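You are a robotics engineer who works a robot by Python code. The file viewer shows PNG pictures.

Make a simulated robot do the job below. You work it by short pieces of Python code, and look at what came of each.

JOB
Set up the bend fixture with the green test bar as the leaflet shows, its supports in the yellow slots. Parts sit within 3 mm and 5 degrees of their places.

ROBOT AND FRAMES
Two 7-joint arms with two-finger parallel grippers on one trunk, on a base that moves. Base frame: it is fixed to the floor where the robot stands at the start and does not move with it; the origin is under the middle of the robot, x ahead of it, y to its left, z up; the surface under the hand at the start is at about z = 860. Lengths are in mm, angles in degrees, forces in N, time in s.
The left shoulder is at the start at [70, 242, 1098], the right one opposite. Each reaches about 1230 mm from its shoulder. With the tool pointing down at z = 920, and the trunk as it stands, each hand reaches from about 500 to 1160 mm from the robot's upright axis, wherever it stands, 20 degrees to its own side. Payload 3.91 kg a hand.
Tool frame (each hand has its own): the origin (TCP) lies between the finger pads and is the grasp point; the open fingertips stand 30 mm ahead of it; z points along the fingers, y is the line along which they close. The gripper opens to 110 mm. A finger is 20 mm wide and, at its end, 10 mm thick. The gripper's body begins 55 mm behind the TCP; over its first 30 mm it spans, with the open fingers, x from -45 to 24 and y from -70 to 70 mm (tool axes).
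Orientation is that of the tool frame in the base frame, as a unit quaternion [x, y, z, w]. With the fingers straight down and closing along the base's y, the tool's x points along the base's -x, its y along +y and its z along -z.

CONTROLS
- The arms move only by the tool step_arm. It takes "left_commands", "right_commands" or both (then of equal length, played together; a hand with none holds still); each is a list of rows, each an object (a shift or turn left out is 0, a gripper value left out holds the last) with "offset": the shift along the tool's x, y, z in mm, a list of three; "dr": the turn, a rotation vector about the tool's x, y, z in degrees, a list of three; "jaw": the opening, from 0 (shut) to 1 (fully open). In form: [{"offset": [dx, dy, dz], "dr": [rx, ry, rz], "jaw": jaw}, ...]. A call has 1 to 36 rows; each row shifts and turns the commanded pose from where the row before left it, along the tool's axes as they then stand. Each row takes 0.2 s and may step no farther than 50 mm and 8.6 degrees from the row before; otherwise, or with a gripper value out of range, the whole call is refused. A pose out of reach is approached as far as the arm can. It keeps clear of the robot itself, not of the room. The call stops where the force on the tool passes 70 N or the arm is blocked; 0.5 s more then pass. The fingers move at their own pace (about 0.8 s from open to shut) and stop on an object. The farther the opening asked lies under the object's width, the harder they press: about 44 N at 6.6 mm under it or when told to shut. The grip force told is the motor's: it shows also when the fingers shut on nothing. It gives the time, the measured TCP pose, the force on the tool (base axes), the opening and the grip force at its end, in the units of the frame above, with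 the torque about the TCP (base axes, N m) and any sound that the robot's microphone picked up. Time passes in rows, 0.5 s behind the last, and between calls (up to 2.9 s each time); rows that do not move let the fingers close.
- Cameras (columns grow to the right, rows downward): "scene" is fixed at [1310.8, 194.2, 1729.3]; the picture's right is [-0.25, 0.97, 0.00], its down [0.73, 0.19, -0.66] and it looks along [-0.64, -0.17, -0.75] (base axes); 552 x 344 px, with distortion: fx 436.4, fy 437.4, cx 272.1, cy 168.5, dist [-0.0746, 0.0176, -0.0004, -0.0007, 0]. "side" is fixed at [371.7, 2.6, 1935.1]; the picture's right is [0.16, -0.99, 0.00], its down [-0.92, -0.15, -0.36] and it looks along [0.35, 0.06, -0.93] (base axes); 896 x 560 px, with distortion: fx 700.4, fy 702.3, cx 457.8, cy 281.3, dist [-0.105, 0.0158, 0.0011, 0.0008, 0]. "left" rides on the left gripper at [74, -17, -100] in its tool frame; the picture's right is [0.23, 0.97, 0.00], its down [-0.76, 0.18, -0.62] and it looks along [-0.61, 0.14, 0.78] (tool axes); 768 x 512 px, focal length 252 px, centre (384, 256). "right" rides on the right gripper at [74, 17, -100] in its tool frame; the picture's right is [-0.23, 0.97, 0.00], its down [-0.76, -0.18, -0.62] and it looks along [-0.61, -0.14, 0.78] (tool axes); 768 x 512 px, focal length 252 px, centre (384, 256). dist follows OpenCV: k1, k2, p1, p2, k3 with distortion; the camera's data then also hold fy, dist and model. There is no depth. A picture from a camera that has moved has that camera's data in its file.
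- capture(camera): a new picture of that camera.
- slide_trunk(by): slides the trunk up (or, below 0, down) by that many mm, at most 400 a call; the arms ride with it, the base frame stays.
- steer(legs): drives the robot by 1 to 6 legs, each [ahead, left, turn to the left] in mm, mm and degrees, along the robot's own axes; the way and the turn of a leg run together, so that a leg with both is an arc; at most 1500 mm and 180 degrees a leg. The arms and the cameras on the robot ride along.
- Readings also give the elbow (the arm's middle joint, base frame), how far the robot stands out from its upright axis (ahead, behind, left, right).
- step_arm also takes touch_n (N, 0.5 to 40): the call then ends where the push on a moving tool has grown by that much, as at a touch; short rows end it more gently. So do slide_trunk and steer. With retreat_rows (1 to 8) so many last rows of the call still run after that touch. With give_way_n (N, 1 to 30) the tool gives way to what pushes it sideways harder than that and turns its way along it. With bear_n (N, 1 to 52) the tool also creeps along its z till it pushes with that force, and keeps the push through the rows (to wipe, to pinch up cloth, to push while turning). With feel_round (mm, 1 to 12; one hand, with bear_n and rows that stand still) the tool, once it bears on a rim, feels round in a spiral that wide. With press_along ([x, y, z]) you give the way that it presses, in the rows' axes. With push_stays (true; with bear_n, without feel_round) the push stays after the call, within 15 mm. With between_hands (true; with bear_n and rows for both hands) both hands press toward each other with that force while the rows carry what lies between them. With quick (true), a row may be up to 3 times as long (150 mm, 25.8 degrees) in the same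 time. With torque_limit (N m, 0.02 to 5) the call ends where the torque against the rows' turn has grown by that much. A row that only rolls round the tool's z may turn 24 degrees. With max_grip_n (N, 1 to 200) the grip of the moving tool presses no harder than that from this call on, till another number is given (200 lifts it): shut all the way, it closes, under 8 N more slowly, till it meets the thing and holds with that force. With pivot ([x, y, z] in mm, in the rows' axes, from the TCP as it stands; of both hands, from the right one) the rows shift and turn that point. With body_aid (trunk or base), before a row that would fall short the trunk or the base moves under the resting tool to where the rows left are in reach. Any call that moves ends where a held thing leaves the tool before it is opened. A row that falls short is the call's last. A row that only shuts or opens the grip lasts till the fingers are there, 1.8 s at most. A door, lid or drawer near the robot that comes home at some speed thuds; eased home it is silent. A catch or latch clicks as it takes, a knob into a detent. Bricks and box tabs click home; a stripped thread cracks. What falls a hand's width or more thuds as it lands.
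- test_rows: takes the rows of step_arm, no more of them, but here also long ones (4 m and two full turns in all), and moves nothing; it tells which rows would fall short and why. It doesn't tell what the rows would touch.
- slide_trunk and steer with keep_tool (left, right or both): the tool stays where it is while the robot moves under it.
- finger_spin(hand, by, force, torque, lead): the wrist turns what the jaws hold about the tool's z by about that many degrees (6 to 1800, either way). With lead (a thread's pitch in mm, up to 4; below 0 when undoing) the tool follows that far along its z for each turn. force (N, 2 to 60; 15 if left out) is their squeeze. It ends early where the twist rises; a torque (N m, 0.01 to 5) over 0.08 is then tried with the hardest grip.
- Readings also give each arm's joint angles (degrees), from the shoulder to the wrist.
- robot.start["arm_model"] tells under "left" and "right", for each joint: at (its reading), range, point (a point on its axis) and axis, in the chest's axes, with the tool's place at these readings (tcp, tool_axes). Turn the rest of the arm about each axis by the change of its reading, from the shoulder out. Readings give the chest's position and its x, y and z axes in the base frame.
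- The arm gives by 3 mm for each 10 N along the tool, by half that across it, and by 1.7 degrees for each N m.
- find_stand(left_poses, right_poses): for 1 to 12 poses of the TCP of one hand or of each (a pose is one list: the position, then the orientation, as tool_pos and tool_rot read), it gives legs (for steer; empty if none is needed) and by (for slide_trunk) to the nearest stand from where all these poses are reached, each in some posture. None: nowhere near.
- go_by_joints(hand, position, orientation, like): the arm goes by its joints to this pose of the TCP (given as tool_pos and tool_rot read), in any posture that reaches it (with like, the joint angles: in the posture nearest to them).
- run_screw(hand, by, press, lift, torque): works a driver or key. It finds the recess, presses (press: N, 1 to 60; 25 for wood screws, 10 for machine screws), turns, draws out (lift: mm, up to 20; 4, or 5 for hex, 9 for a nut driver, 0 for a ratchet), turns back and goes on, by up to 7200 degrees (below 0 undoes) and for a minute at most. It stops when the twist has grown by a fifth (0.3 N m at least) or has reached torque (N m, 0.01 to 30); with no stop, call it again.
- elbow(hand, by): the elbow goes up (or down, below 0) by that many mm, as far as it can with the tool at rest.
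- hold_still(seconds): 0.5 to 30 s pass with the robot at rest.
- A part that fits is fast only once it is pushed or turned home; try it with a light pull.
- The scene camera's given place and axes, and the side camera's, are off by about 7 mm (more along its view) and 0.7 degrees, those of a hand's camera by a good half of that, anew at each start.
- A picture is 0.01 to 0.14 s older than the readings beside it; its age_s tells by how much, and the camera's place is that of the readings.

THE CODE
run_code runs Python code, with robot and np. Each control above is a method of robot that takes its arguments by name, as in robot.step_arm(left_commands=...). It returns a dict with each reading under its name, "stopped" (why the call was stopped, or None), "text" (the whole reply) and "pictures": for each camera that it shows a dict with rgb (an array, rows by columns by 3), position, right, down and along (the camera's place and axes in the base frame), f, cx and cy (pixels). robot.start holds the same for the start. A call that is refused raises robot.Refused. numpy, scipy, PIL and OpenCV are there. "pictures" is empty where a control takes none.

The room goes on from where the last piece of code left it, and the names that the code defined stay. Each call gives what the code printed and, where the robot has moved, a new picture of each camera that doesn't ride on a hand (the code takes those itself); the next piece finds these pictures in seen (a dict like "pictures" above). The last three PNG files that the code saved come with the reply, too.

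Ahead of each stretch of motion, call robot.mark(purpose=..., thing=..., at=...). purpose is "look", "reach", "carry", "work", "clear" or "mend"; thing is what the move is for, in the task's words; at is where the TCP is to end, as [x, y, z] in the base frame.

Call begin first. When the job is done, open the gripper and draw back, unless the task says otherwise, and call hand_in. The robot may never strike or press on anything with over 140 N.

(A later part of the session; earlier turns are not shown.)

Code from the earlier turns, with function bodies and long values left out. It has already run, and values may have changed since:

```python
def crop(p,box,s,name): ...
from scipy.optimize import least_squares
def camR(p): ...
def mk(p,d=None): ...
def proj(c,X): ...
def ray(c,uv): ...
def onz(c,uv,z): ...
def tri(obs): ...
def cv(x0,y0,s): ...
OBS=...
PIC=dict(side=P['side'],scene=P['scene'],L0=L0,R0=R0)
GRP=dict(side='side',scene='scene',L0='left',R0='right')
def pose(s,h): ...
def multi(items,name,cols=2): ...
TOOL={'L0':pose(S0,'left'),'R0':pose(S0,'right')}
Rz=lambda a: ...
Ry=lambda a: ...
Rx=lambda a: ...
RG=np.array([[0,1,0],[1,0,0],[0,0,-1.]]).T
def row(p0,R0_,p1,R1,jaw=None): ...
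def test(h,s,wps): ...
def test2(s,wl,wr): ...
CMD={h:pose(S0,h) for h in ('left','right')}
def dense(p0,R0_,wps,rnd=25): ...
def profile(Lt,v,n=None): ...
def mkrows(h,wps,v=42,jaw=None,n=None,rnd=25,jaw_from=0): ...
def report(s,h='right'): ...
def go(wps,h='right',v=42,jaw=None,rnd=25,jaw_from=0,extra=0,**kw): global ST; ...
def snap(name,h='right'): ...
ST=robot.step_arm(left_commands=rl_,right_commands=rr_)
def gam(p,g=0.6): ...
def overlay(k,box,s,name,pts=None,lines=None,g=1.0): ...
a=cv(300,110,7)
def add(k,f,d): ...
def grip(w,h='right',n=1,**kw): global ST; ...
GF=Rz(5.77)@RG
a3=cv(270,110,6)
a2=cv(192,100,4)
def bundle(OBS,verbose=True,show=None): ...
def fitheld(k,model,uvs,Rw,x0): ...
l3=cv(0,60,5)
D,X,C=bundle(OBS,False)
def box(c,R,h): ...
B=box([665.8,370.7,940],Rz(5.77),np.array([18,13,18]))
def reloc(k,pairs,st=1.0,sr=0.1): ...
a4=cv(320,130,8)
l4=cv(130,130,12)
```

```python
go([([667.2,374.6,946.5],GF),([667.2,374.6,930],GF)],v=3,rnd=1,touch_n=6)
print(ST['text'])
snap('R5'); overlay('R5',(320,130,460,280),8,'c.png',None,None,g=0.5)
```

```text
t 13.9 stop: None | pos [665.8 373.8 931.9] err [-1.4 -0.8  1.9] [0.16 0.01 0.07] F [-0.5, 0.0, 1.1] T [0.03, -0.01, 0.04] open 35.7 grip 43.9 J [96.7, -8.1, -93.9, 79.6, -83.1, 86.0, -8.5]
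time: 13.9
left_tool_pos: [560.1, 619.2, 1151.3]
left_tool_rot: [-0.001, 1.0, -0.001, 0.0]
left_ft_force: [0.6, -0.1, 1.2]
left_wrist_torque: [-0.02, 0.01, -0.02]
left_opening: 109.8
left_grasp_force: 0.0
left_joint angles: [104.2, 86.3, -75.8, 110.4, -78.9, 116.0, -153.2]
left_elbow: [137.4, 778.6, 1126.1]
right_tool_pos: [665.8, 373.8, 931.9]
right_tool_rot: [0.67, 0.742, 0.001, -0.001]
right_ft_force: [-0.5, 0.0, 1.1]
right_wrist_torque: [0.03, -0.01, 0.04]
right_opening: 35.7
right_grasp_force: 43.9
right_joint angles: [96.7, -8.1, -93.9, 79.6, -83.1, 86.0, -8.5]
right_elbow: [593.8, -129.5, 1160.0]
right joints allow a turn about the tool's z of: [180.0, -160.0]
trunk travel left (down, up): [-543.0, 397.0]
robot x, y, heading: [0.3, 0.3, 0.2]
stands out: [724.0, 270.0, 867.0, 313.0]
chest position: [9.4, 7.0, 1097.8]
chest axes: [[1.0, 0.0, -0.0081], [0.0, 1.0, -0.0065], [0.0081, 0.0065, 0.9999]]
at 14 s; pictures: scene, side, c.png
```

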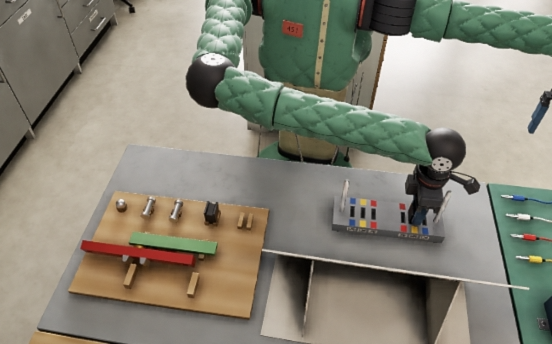

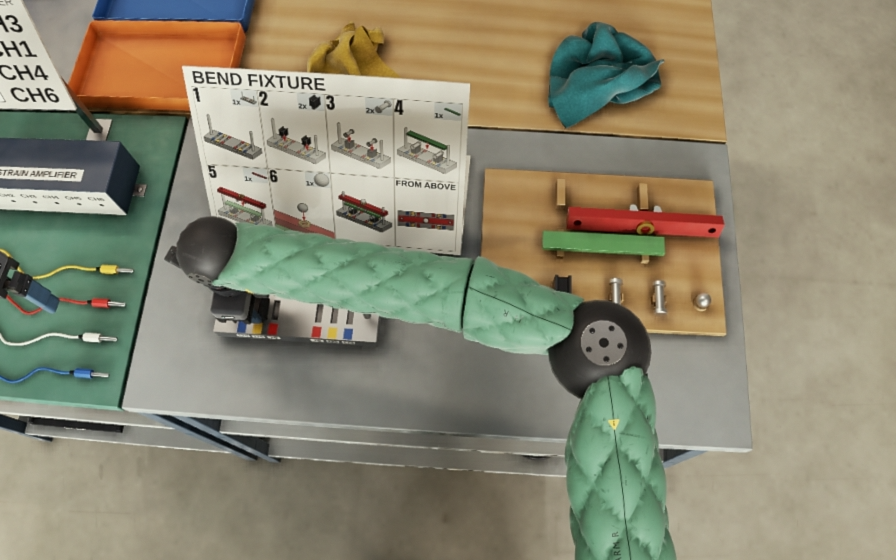

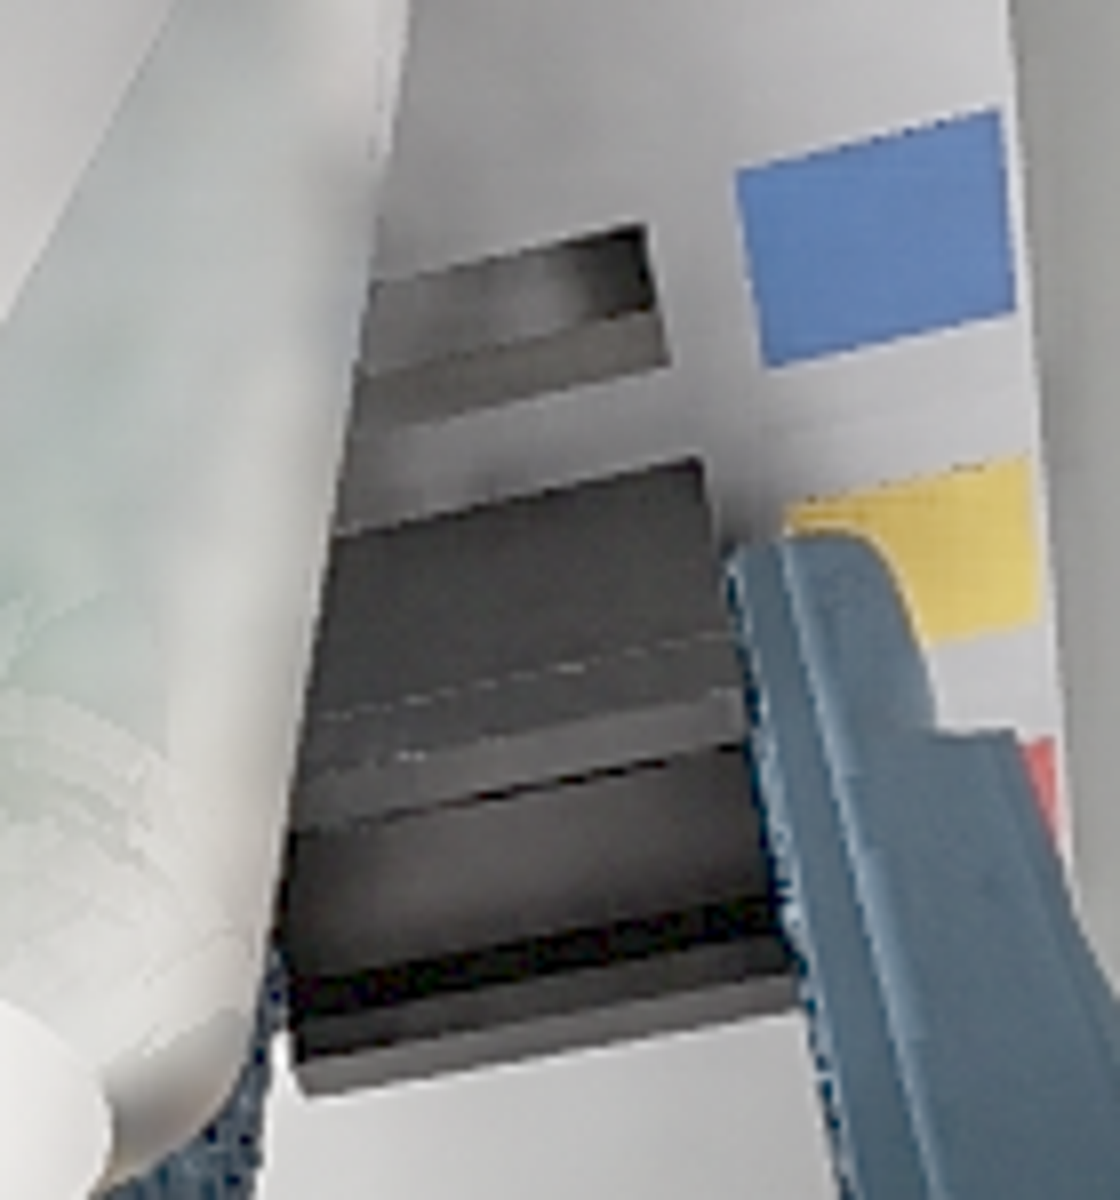

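```python
robot.mark(purpose='work',thing='first support',at=[666.5,374,931])
go([([667.2,374.6,927.8],GF)],v=2,touch_n=8)
snap('R6'); 
reloc('R5',[('b2f',a4(880,239)),('e3',a4(647,223)),('e4',a4(672,364))])
print(C['R5']['t']-C['R4']['t'],onz(C['R5'],a4(701,454),888.2),np.array([666.8,372.4,888.2])+Rz(5.77)@[17.9,12.9,0])
overlay('R6',(320,130,460,280),8,'c.png',None,None,g=0.5)
```

```text
t 14.7 stop: None | pos [665.8 374.  931.9] err [-1.4 -0.6  4.1] [ 0.09 -0.08  0.07] F [-1.0, -3.0, 5.9] T [0.05, -0.01, 0.0] open 35.7 grip 44.3 J [96.6, -8.2, -93.9, 79.4, -83.1, 86.1, -8.5]
reloc R5 [-0.64 -0.31  0.19] [-0.01 -0.02  0.  ] res 0.269821809224311
[ -0.54   0.74 -17.81] [682.64 387.   888.2 ] [683.31 387.03 888.2 ]
at 15 s; pictures: scene, side, c.png
```

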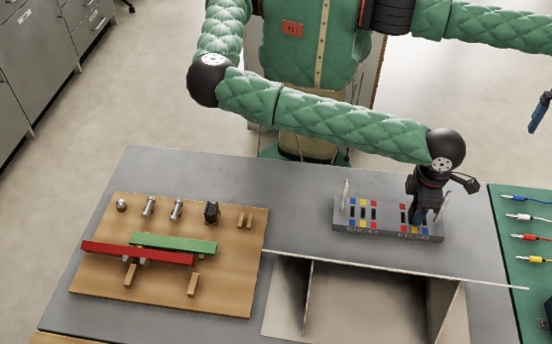

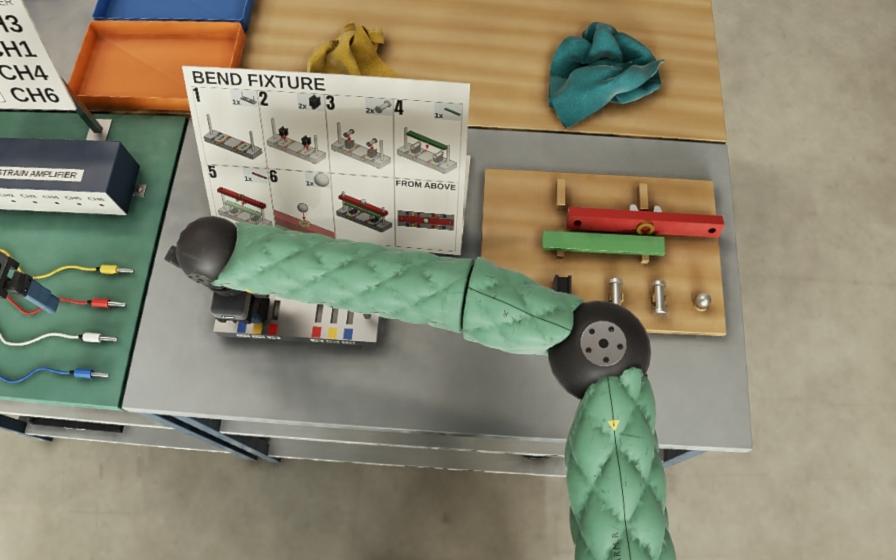

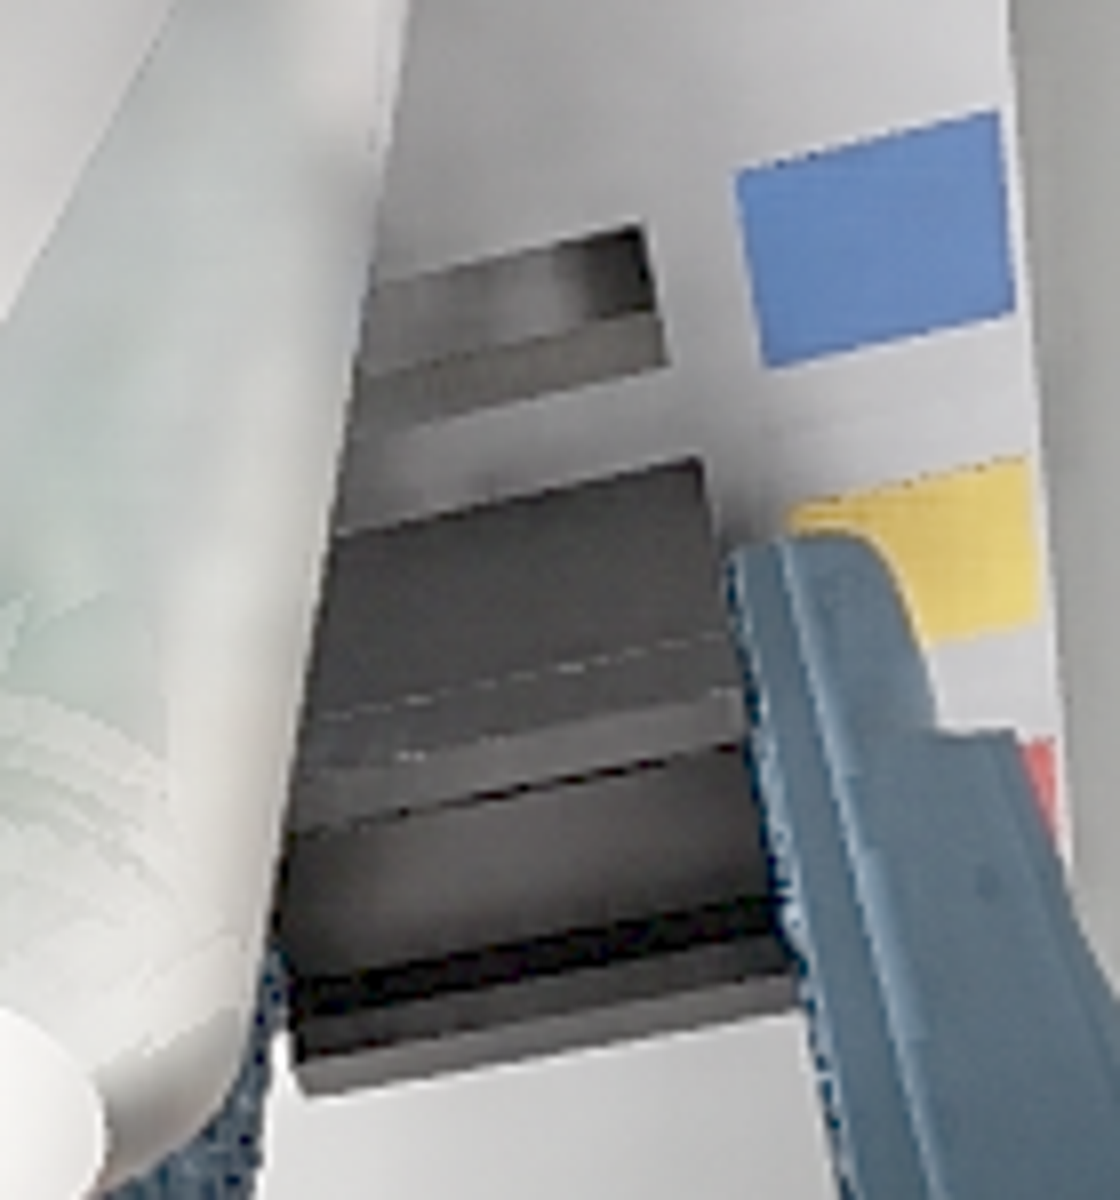

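```python
uv5=[a3(440,722),a3(534,941),a3(853,637),a3(482,540),a3(824,461)]
def smodel(L,W,H): return np.array([[-L/2,W/2,0],[-L/2,-W/2,0],[L/2,W/2,0],[-L/2,W/2,-H],[L/2,W/2,-H]])
s=least_squares(lambda x:(proj(C['R5'],np.array([x[0],x[1],888.2+x[4]])+smodel(*x[2:])@Rz(5.85).T)-np.array(uv5)).ravel(),[666,372,36,26,35]); print(s.x,s.fun)
robot.mark(purpose='clear',thing='first support',at=[667,374,1040])
grip(56)
GT=Rz(6.5)@Rx(-10)@RG
gp=np.array([771.6,-93.7,907.5]); tcp2=gp-20*GT[:,2]; print(tcp2)
robot.mark(purpose='reach',thing='second support',at=tcp2.tolist())
go([([667.2,374,1020],GF),([672,320,1065],GF),([700,130,1065],GT),(tcp2+[0,0,90],GT),(tcp2+[0,0,45],GT)],v=44,rnd=35)
snap('R7'); crop(gam(PIC['R7'],0.8),(0,0,768,512),2,'r.png')
overlay('R7',(320,130,460,290),8,'c.png',[X[n] for n in ('s2NL','s2NR','s2FR','s2FL')],None,g=0.5)
```

```text
[666.12 372.2   35.37  25.66  34.48] [ 0.27 -0.22 -0.67  0.27  0.1  -0.12  0.35 -0.24 -0.07  0.35]
t 16.2 stop: None | pos [666.7 373.7 933.7] err [-0.5 -0.9  5.9] [0.   0.   0.07] F [0.5, -0.5, 0.1] T [0.01, 0.01, 0.01] open 55.8 grip 0.1 J [96.7, -8.2, -93.8, 79.4, -82.9, 86.3, -8.6]
[771.21 -90.25 927.2 ]
t 20.1 stop: None | pos [769.4 -89.3 973. ] err [-1.81  0.95  0.8 ] [ 0.01 -0.01 -0.07] F [-0.7, -0.4, -0.4] T [0.0, 0.01, 0.02] open 55.8 grip 0.1 J [100.2, 33.4, -95.7, 101.9, -86.7, 96.5, -28.6]
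at 20 s; pictures: scene, side, r.png, c.png
```

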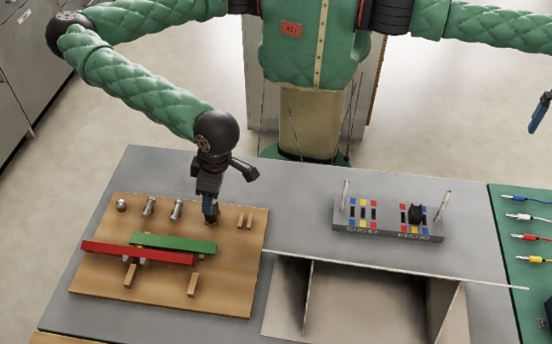

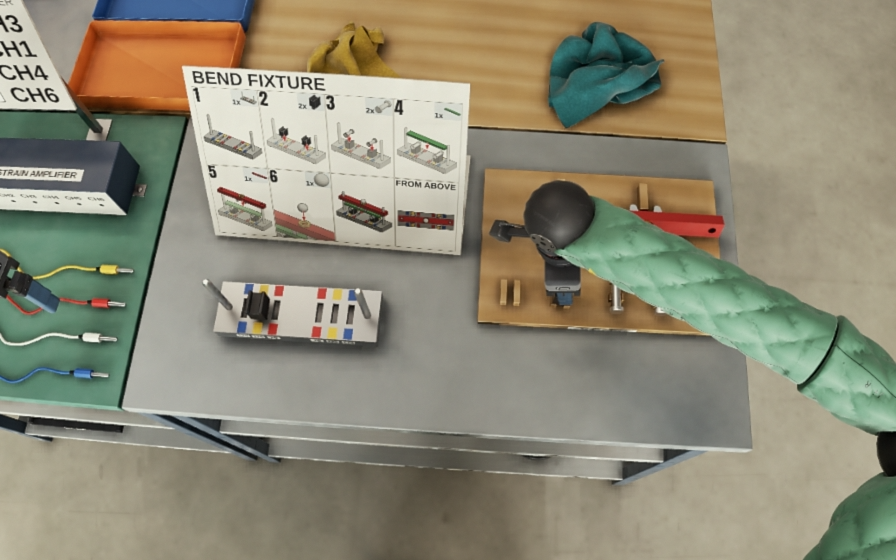

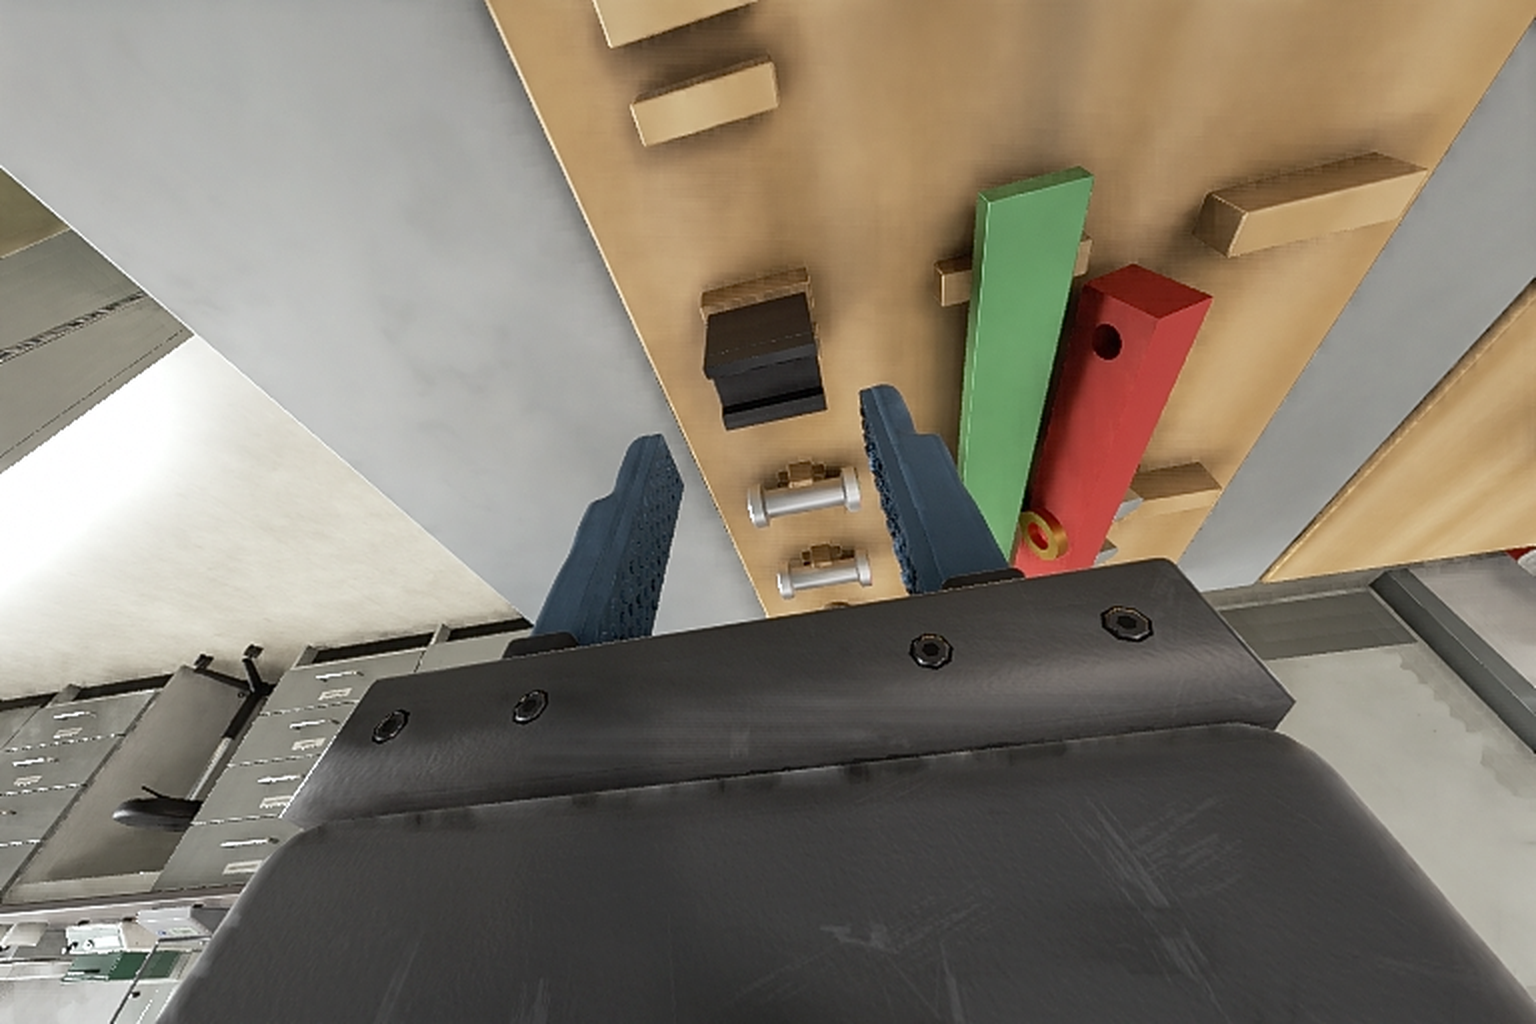

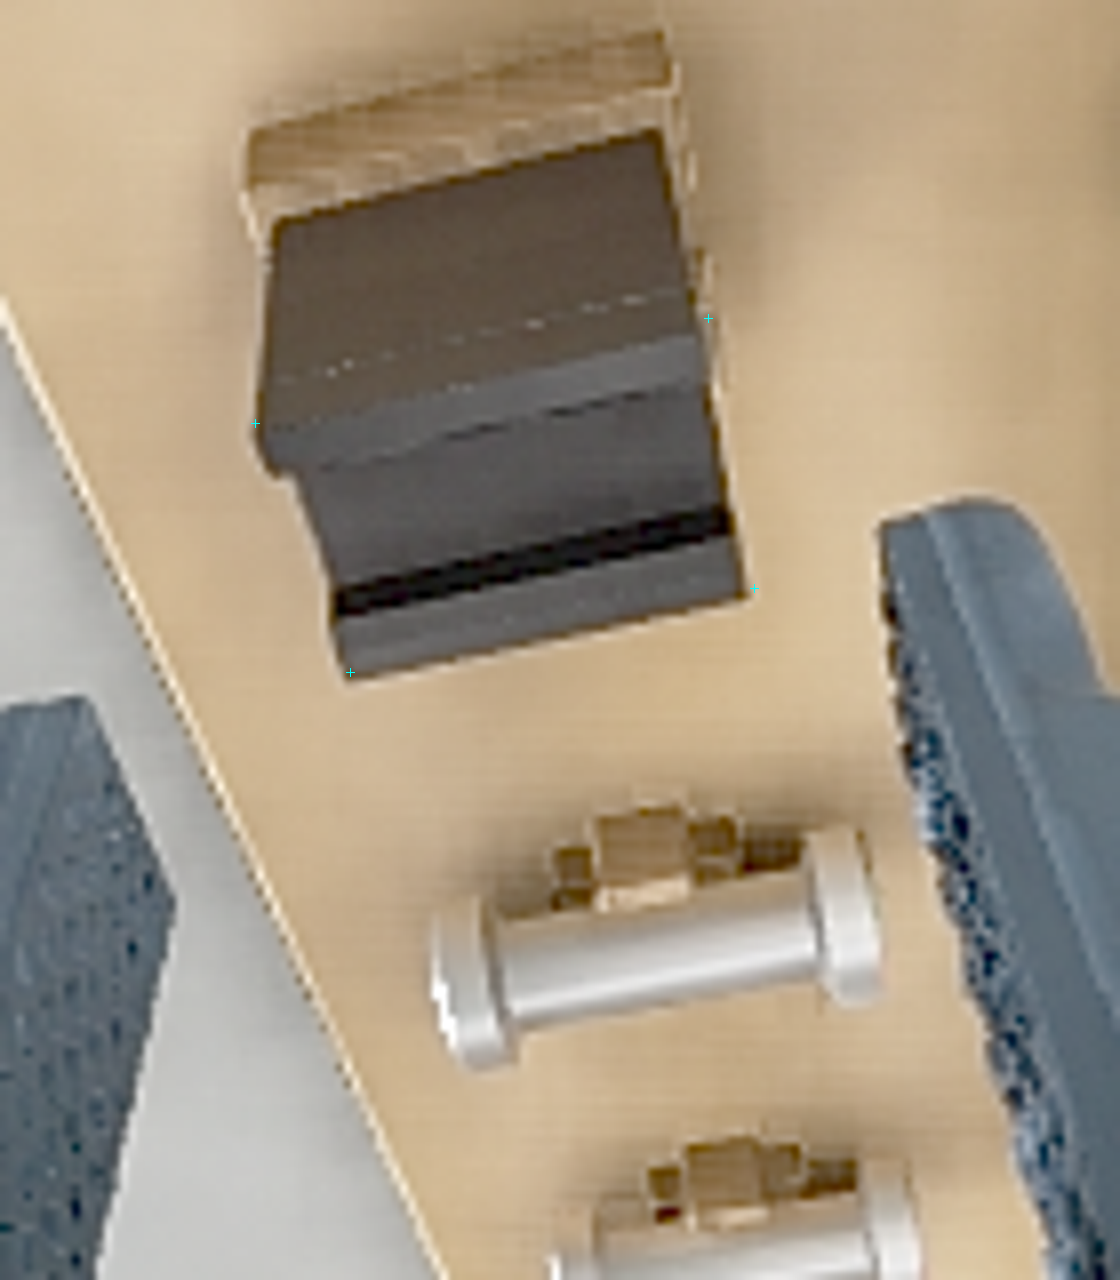

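```python
a7=cv(320,130,8)
add('R7',a7,dict(s2NL=(253,436),s2NR=(345,683),s2FR=(746,596),s2FL=(699,329)))
print(np.mean([onz(C['R7'],OBS[n]['R7'],917.9) for n in('s2NL','s2NR','s2FR','s2FL')],0), TOOL['R7'][1].T@(C['R7']['t']-TOOL['R7'][0]))
overlay('R7',(460,70,640,300),6,'a.png',None,None,g=0.8)
go([(tcp2+[0.7,-0.7,-0.5],GT)],v=18)
grip(0)
snap('R8'); overlay('R8',(320,130,460,290),8,'c.png',[X[n] for n in ('s2NL','s2NR','s2FR','s2FL')],None,g=0.5)
overlay('R8',(460,70,700,300),6,'b.png',None,None,g=0.8)
```

```text
[770.65 -94.53 917.9 ] [ 74.08  17.45 -99.44]
t 21.3 stop: None | pos [770.1 -90.5 927.9] err [-1.81  0.45  1.2 ] [ 0.01 -0.01 -0.07] F [0.5, 0.3, -0.4] T [-0.01, 0.02, 0.02] open 55.8 grip 0.1 J [98.0, 33.5, -97.8, 102.3, -89.2, 93.7, -28.2]
t 22.1 stop: None | pos [769.7 -90.3 927.7] err [-2.21  0.65  1.  ] [-0.01  0.16 -0.  ] F [0.4, -0.2, -0.3] T [0.03, 0.02, -0.01] open 35.7 grip 43.5 J [98.0, 33.4, -97.8, 102.3, -89.2, 93.8, -28.2]
at 22 s; pictures: scene, side, a.png, c.png, b.png
```

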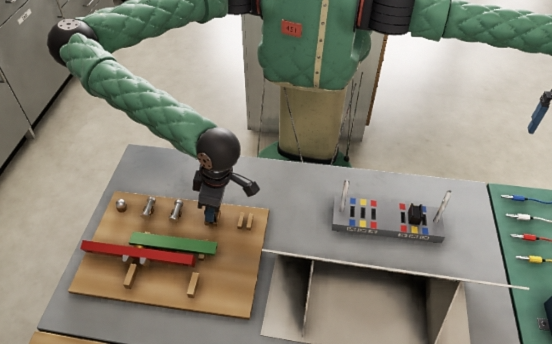

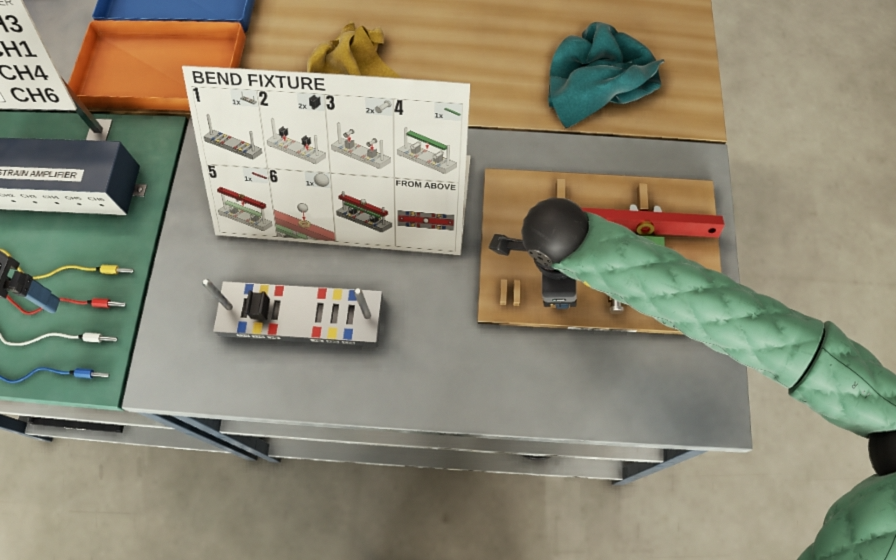

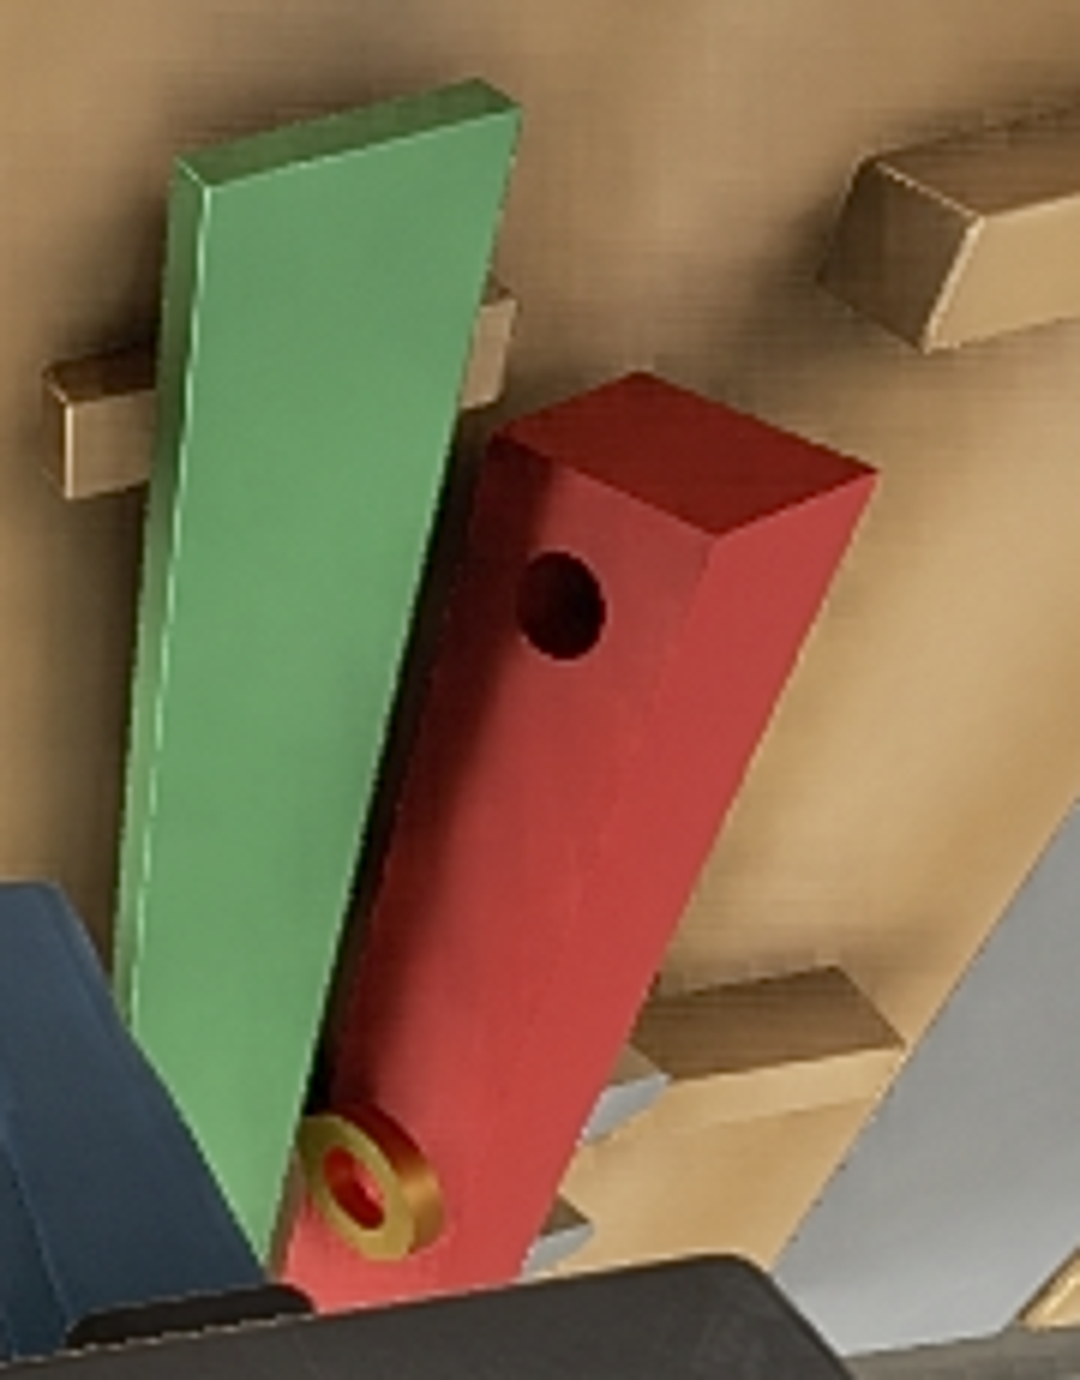

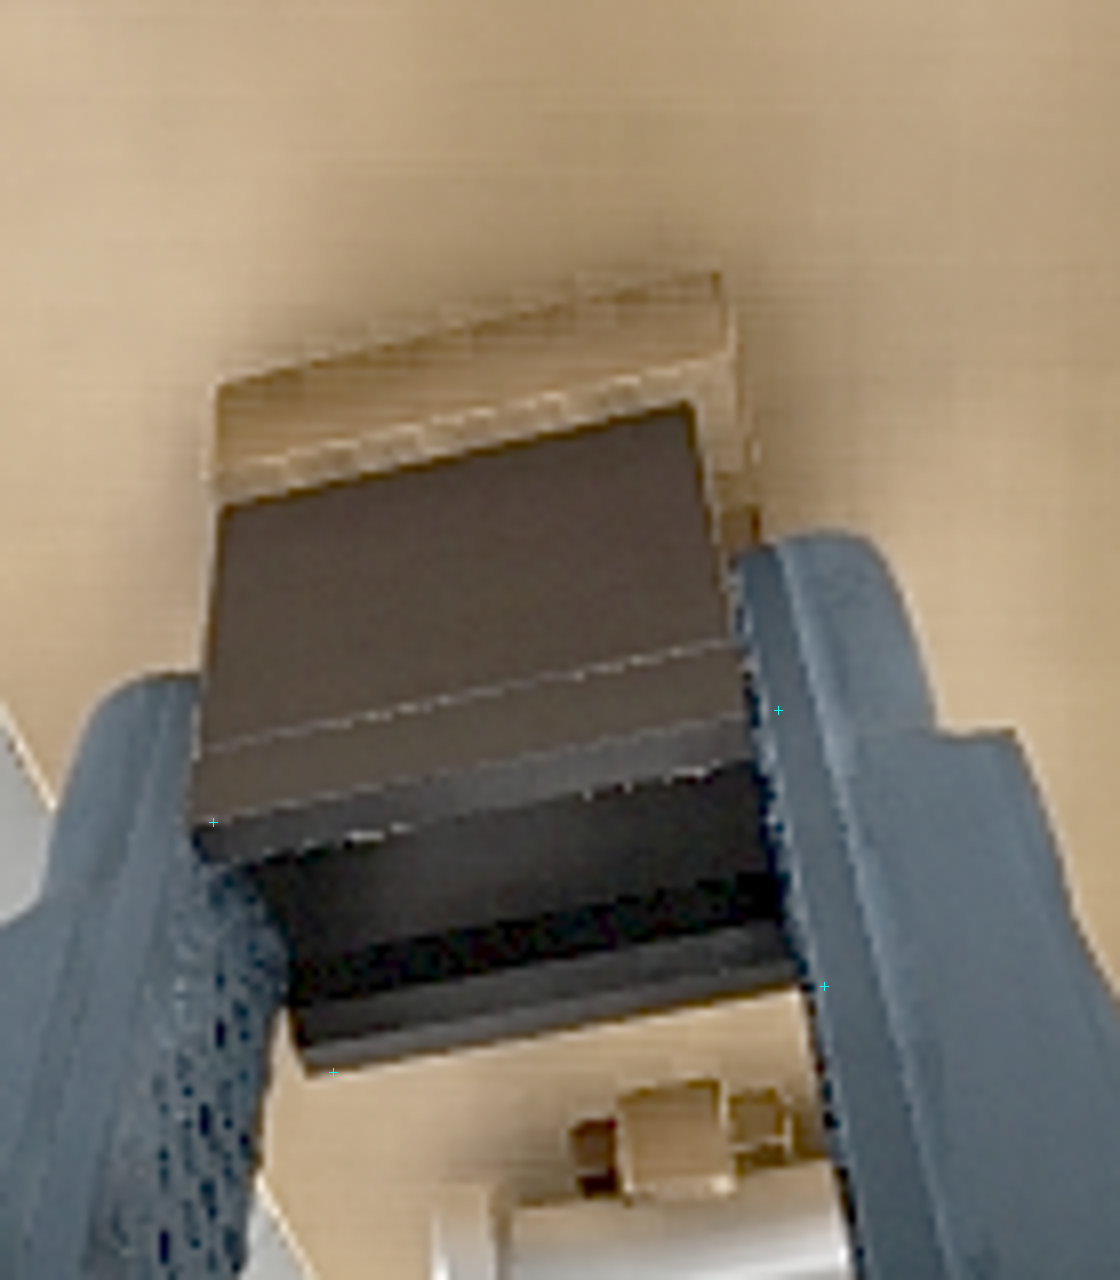

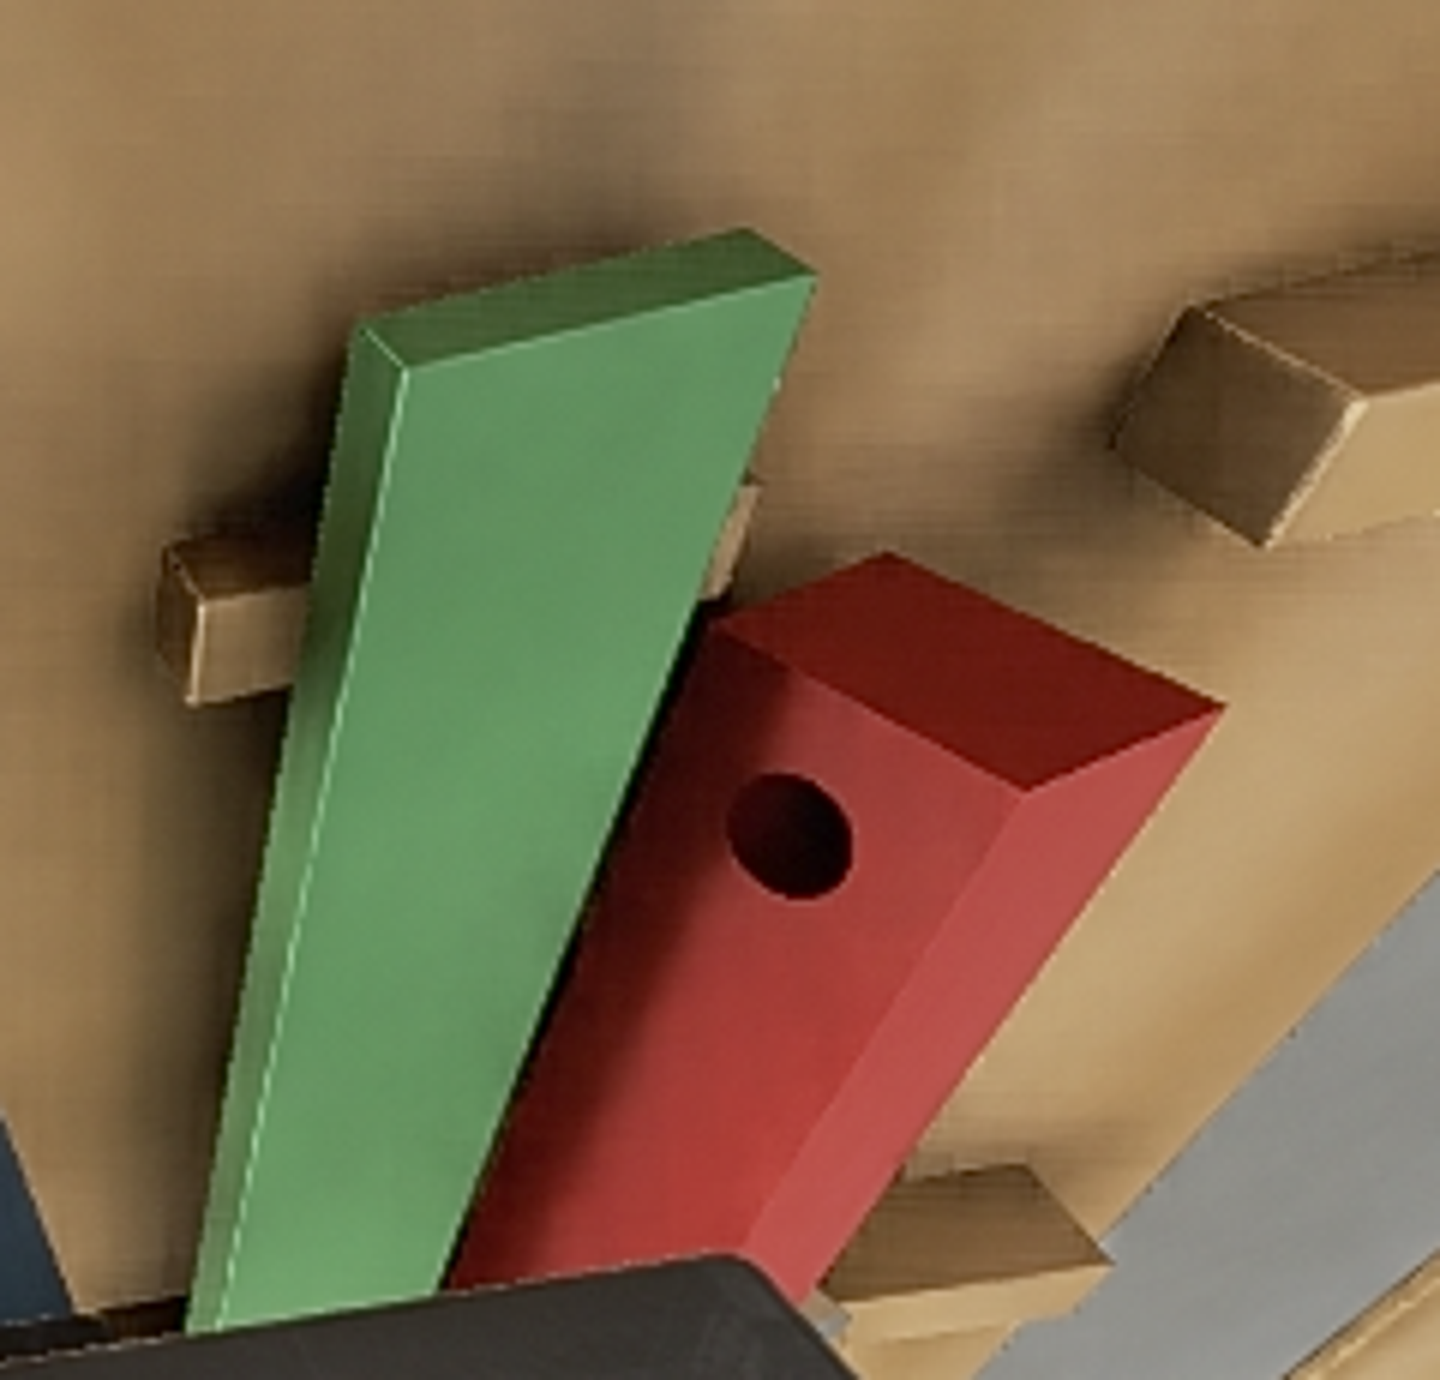

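```python
GFT=Rz(5.8)@Rx(-10)@RG
robot.mark(purpose='carry',thing='second support',at=[678.5,256.8,932])
p=CMD['right'][0]
go([(p+[0,0,60],GT),([705,120,1085],GFT),([679.5,256,1085],GFT),([679.5,256,950],GFT)],v=42,rnd=35)
snap('R9'); snap('L9','left'); crop(gam(PIC['R9'],0.8),(0,0,768,512),2,'r.png')
overlay('R9',(300,120,460,290),8,'c.png',[X[n] for n in ('y1n','y1f','r1n','r1f','sr1','b1n','b1f')],box([678.85,253.1,888.2],Rz(5.8),np.array([16.3,5.15,0])),g=0.5)
overlay('L9',(0,100,140,220),9,'b.png',None,None,g=0.5)
```

```text
t 25.8 stop: None | pos [679.3 256.2 950.3] err [-0.2  0.2  0.3] [-0.17  0.27  0.12] F [-0.2, 0.1, -2.9] T [0.01, -0.02, -0.02] open 35.7 grip 44.2 J [99.9, 0.7, -95.8, 88.6, -81.8, 94.3, -9.0]
at 26 s; pictures: scene, side, r.png, c.png, b.png
```

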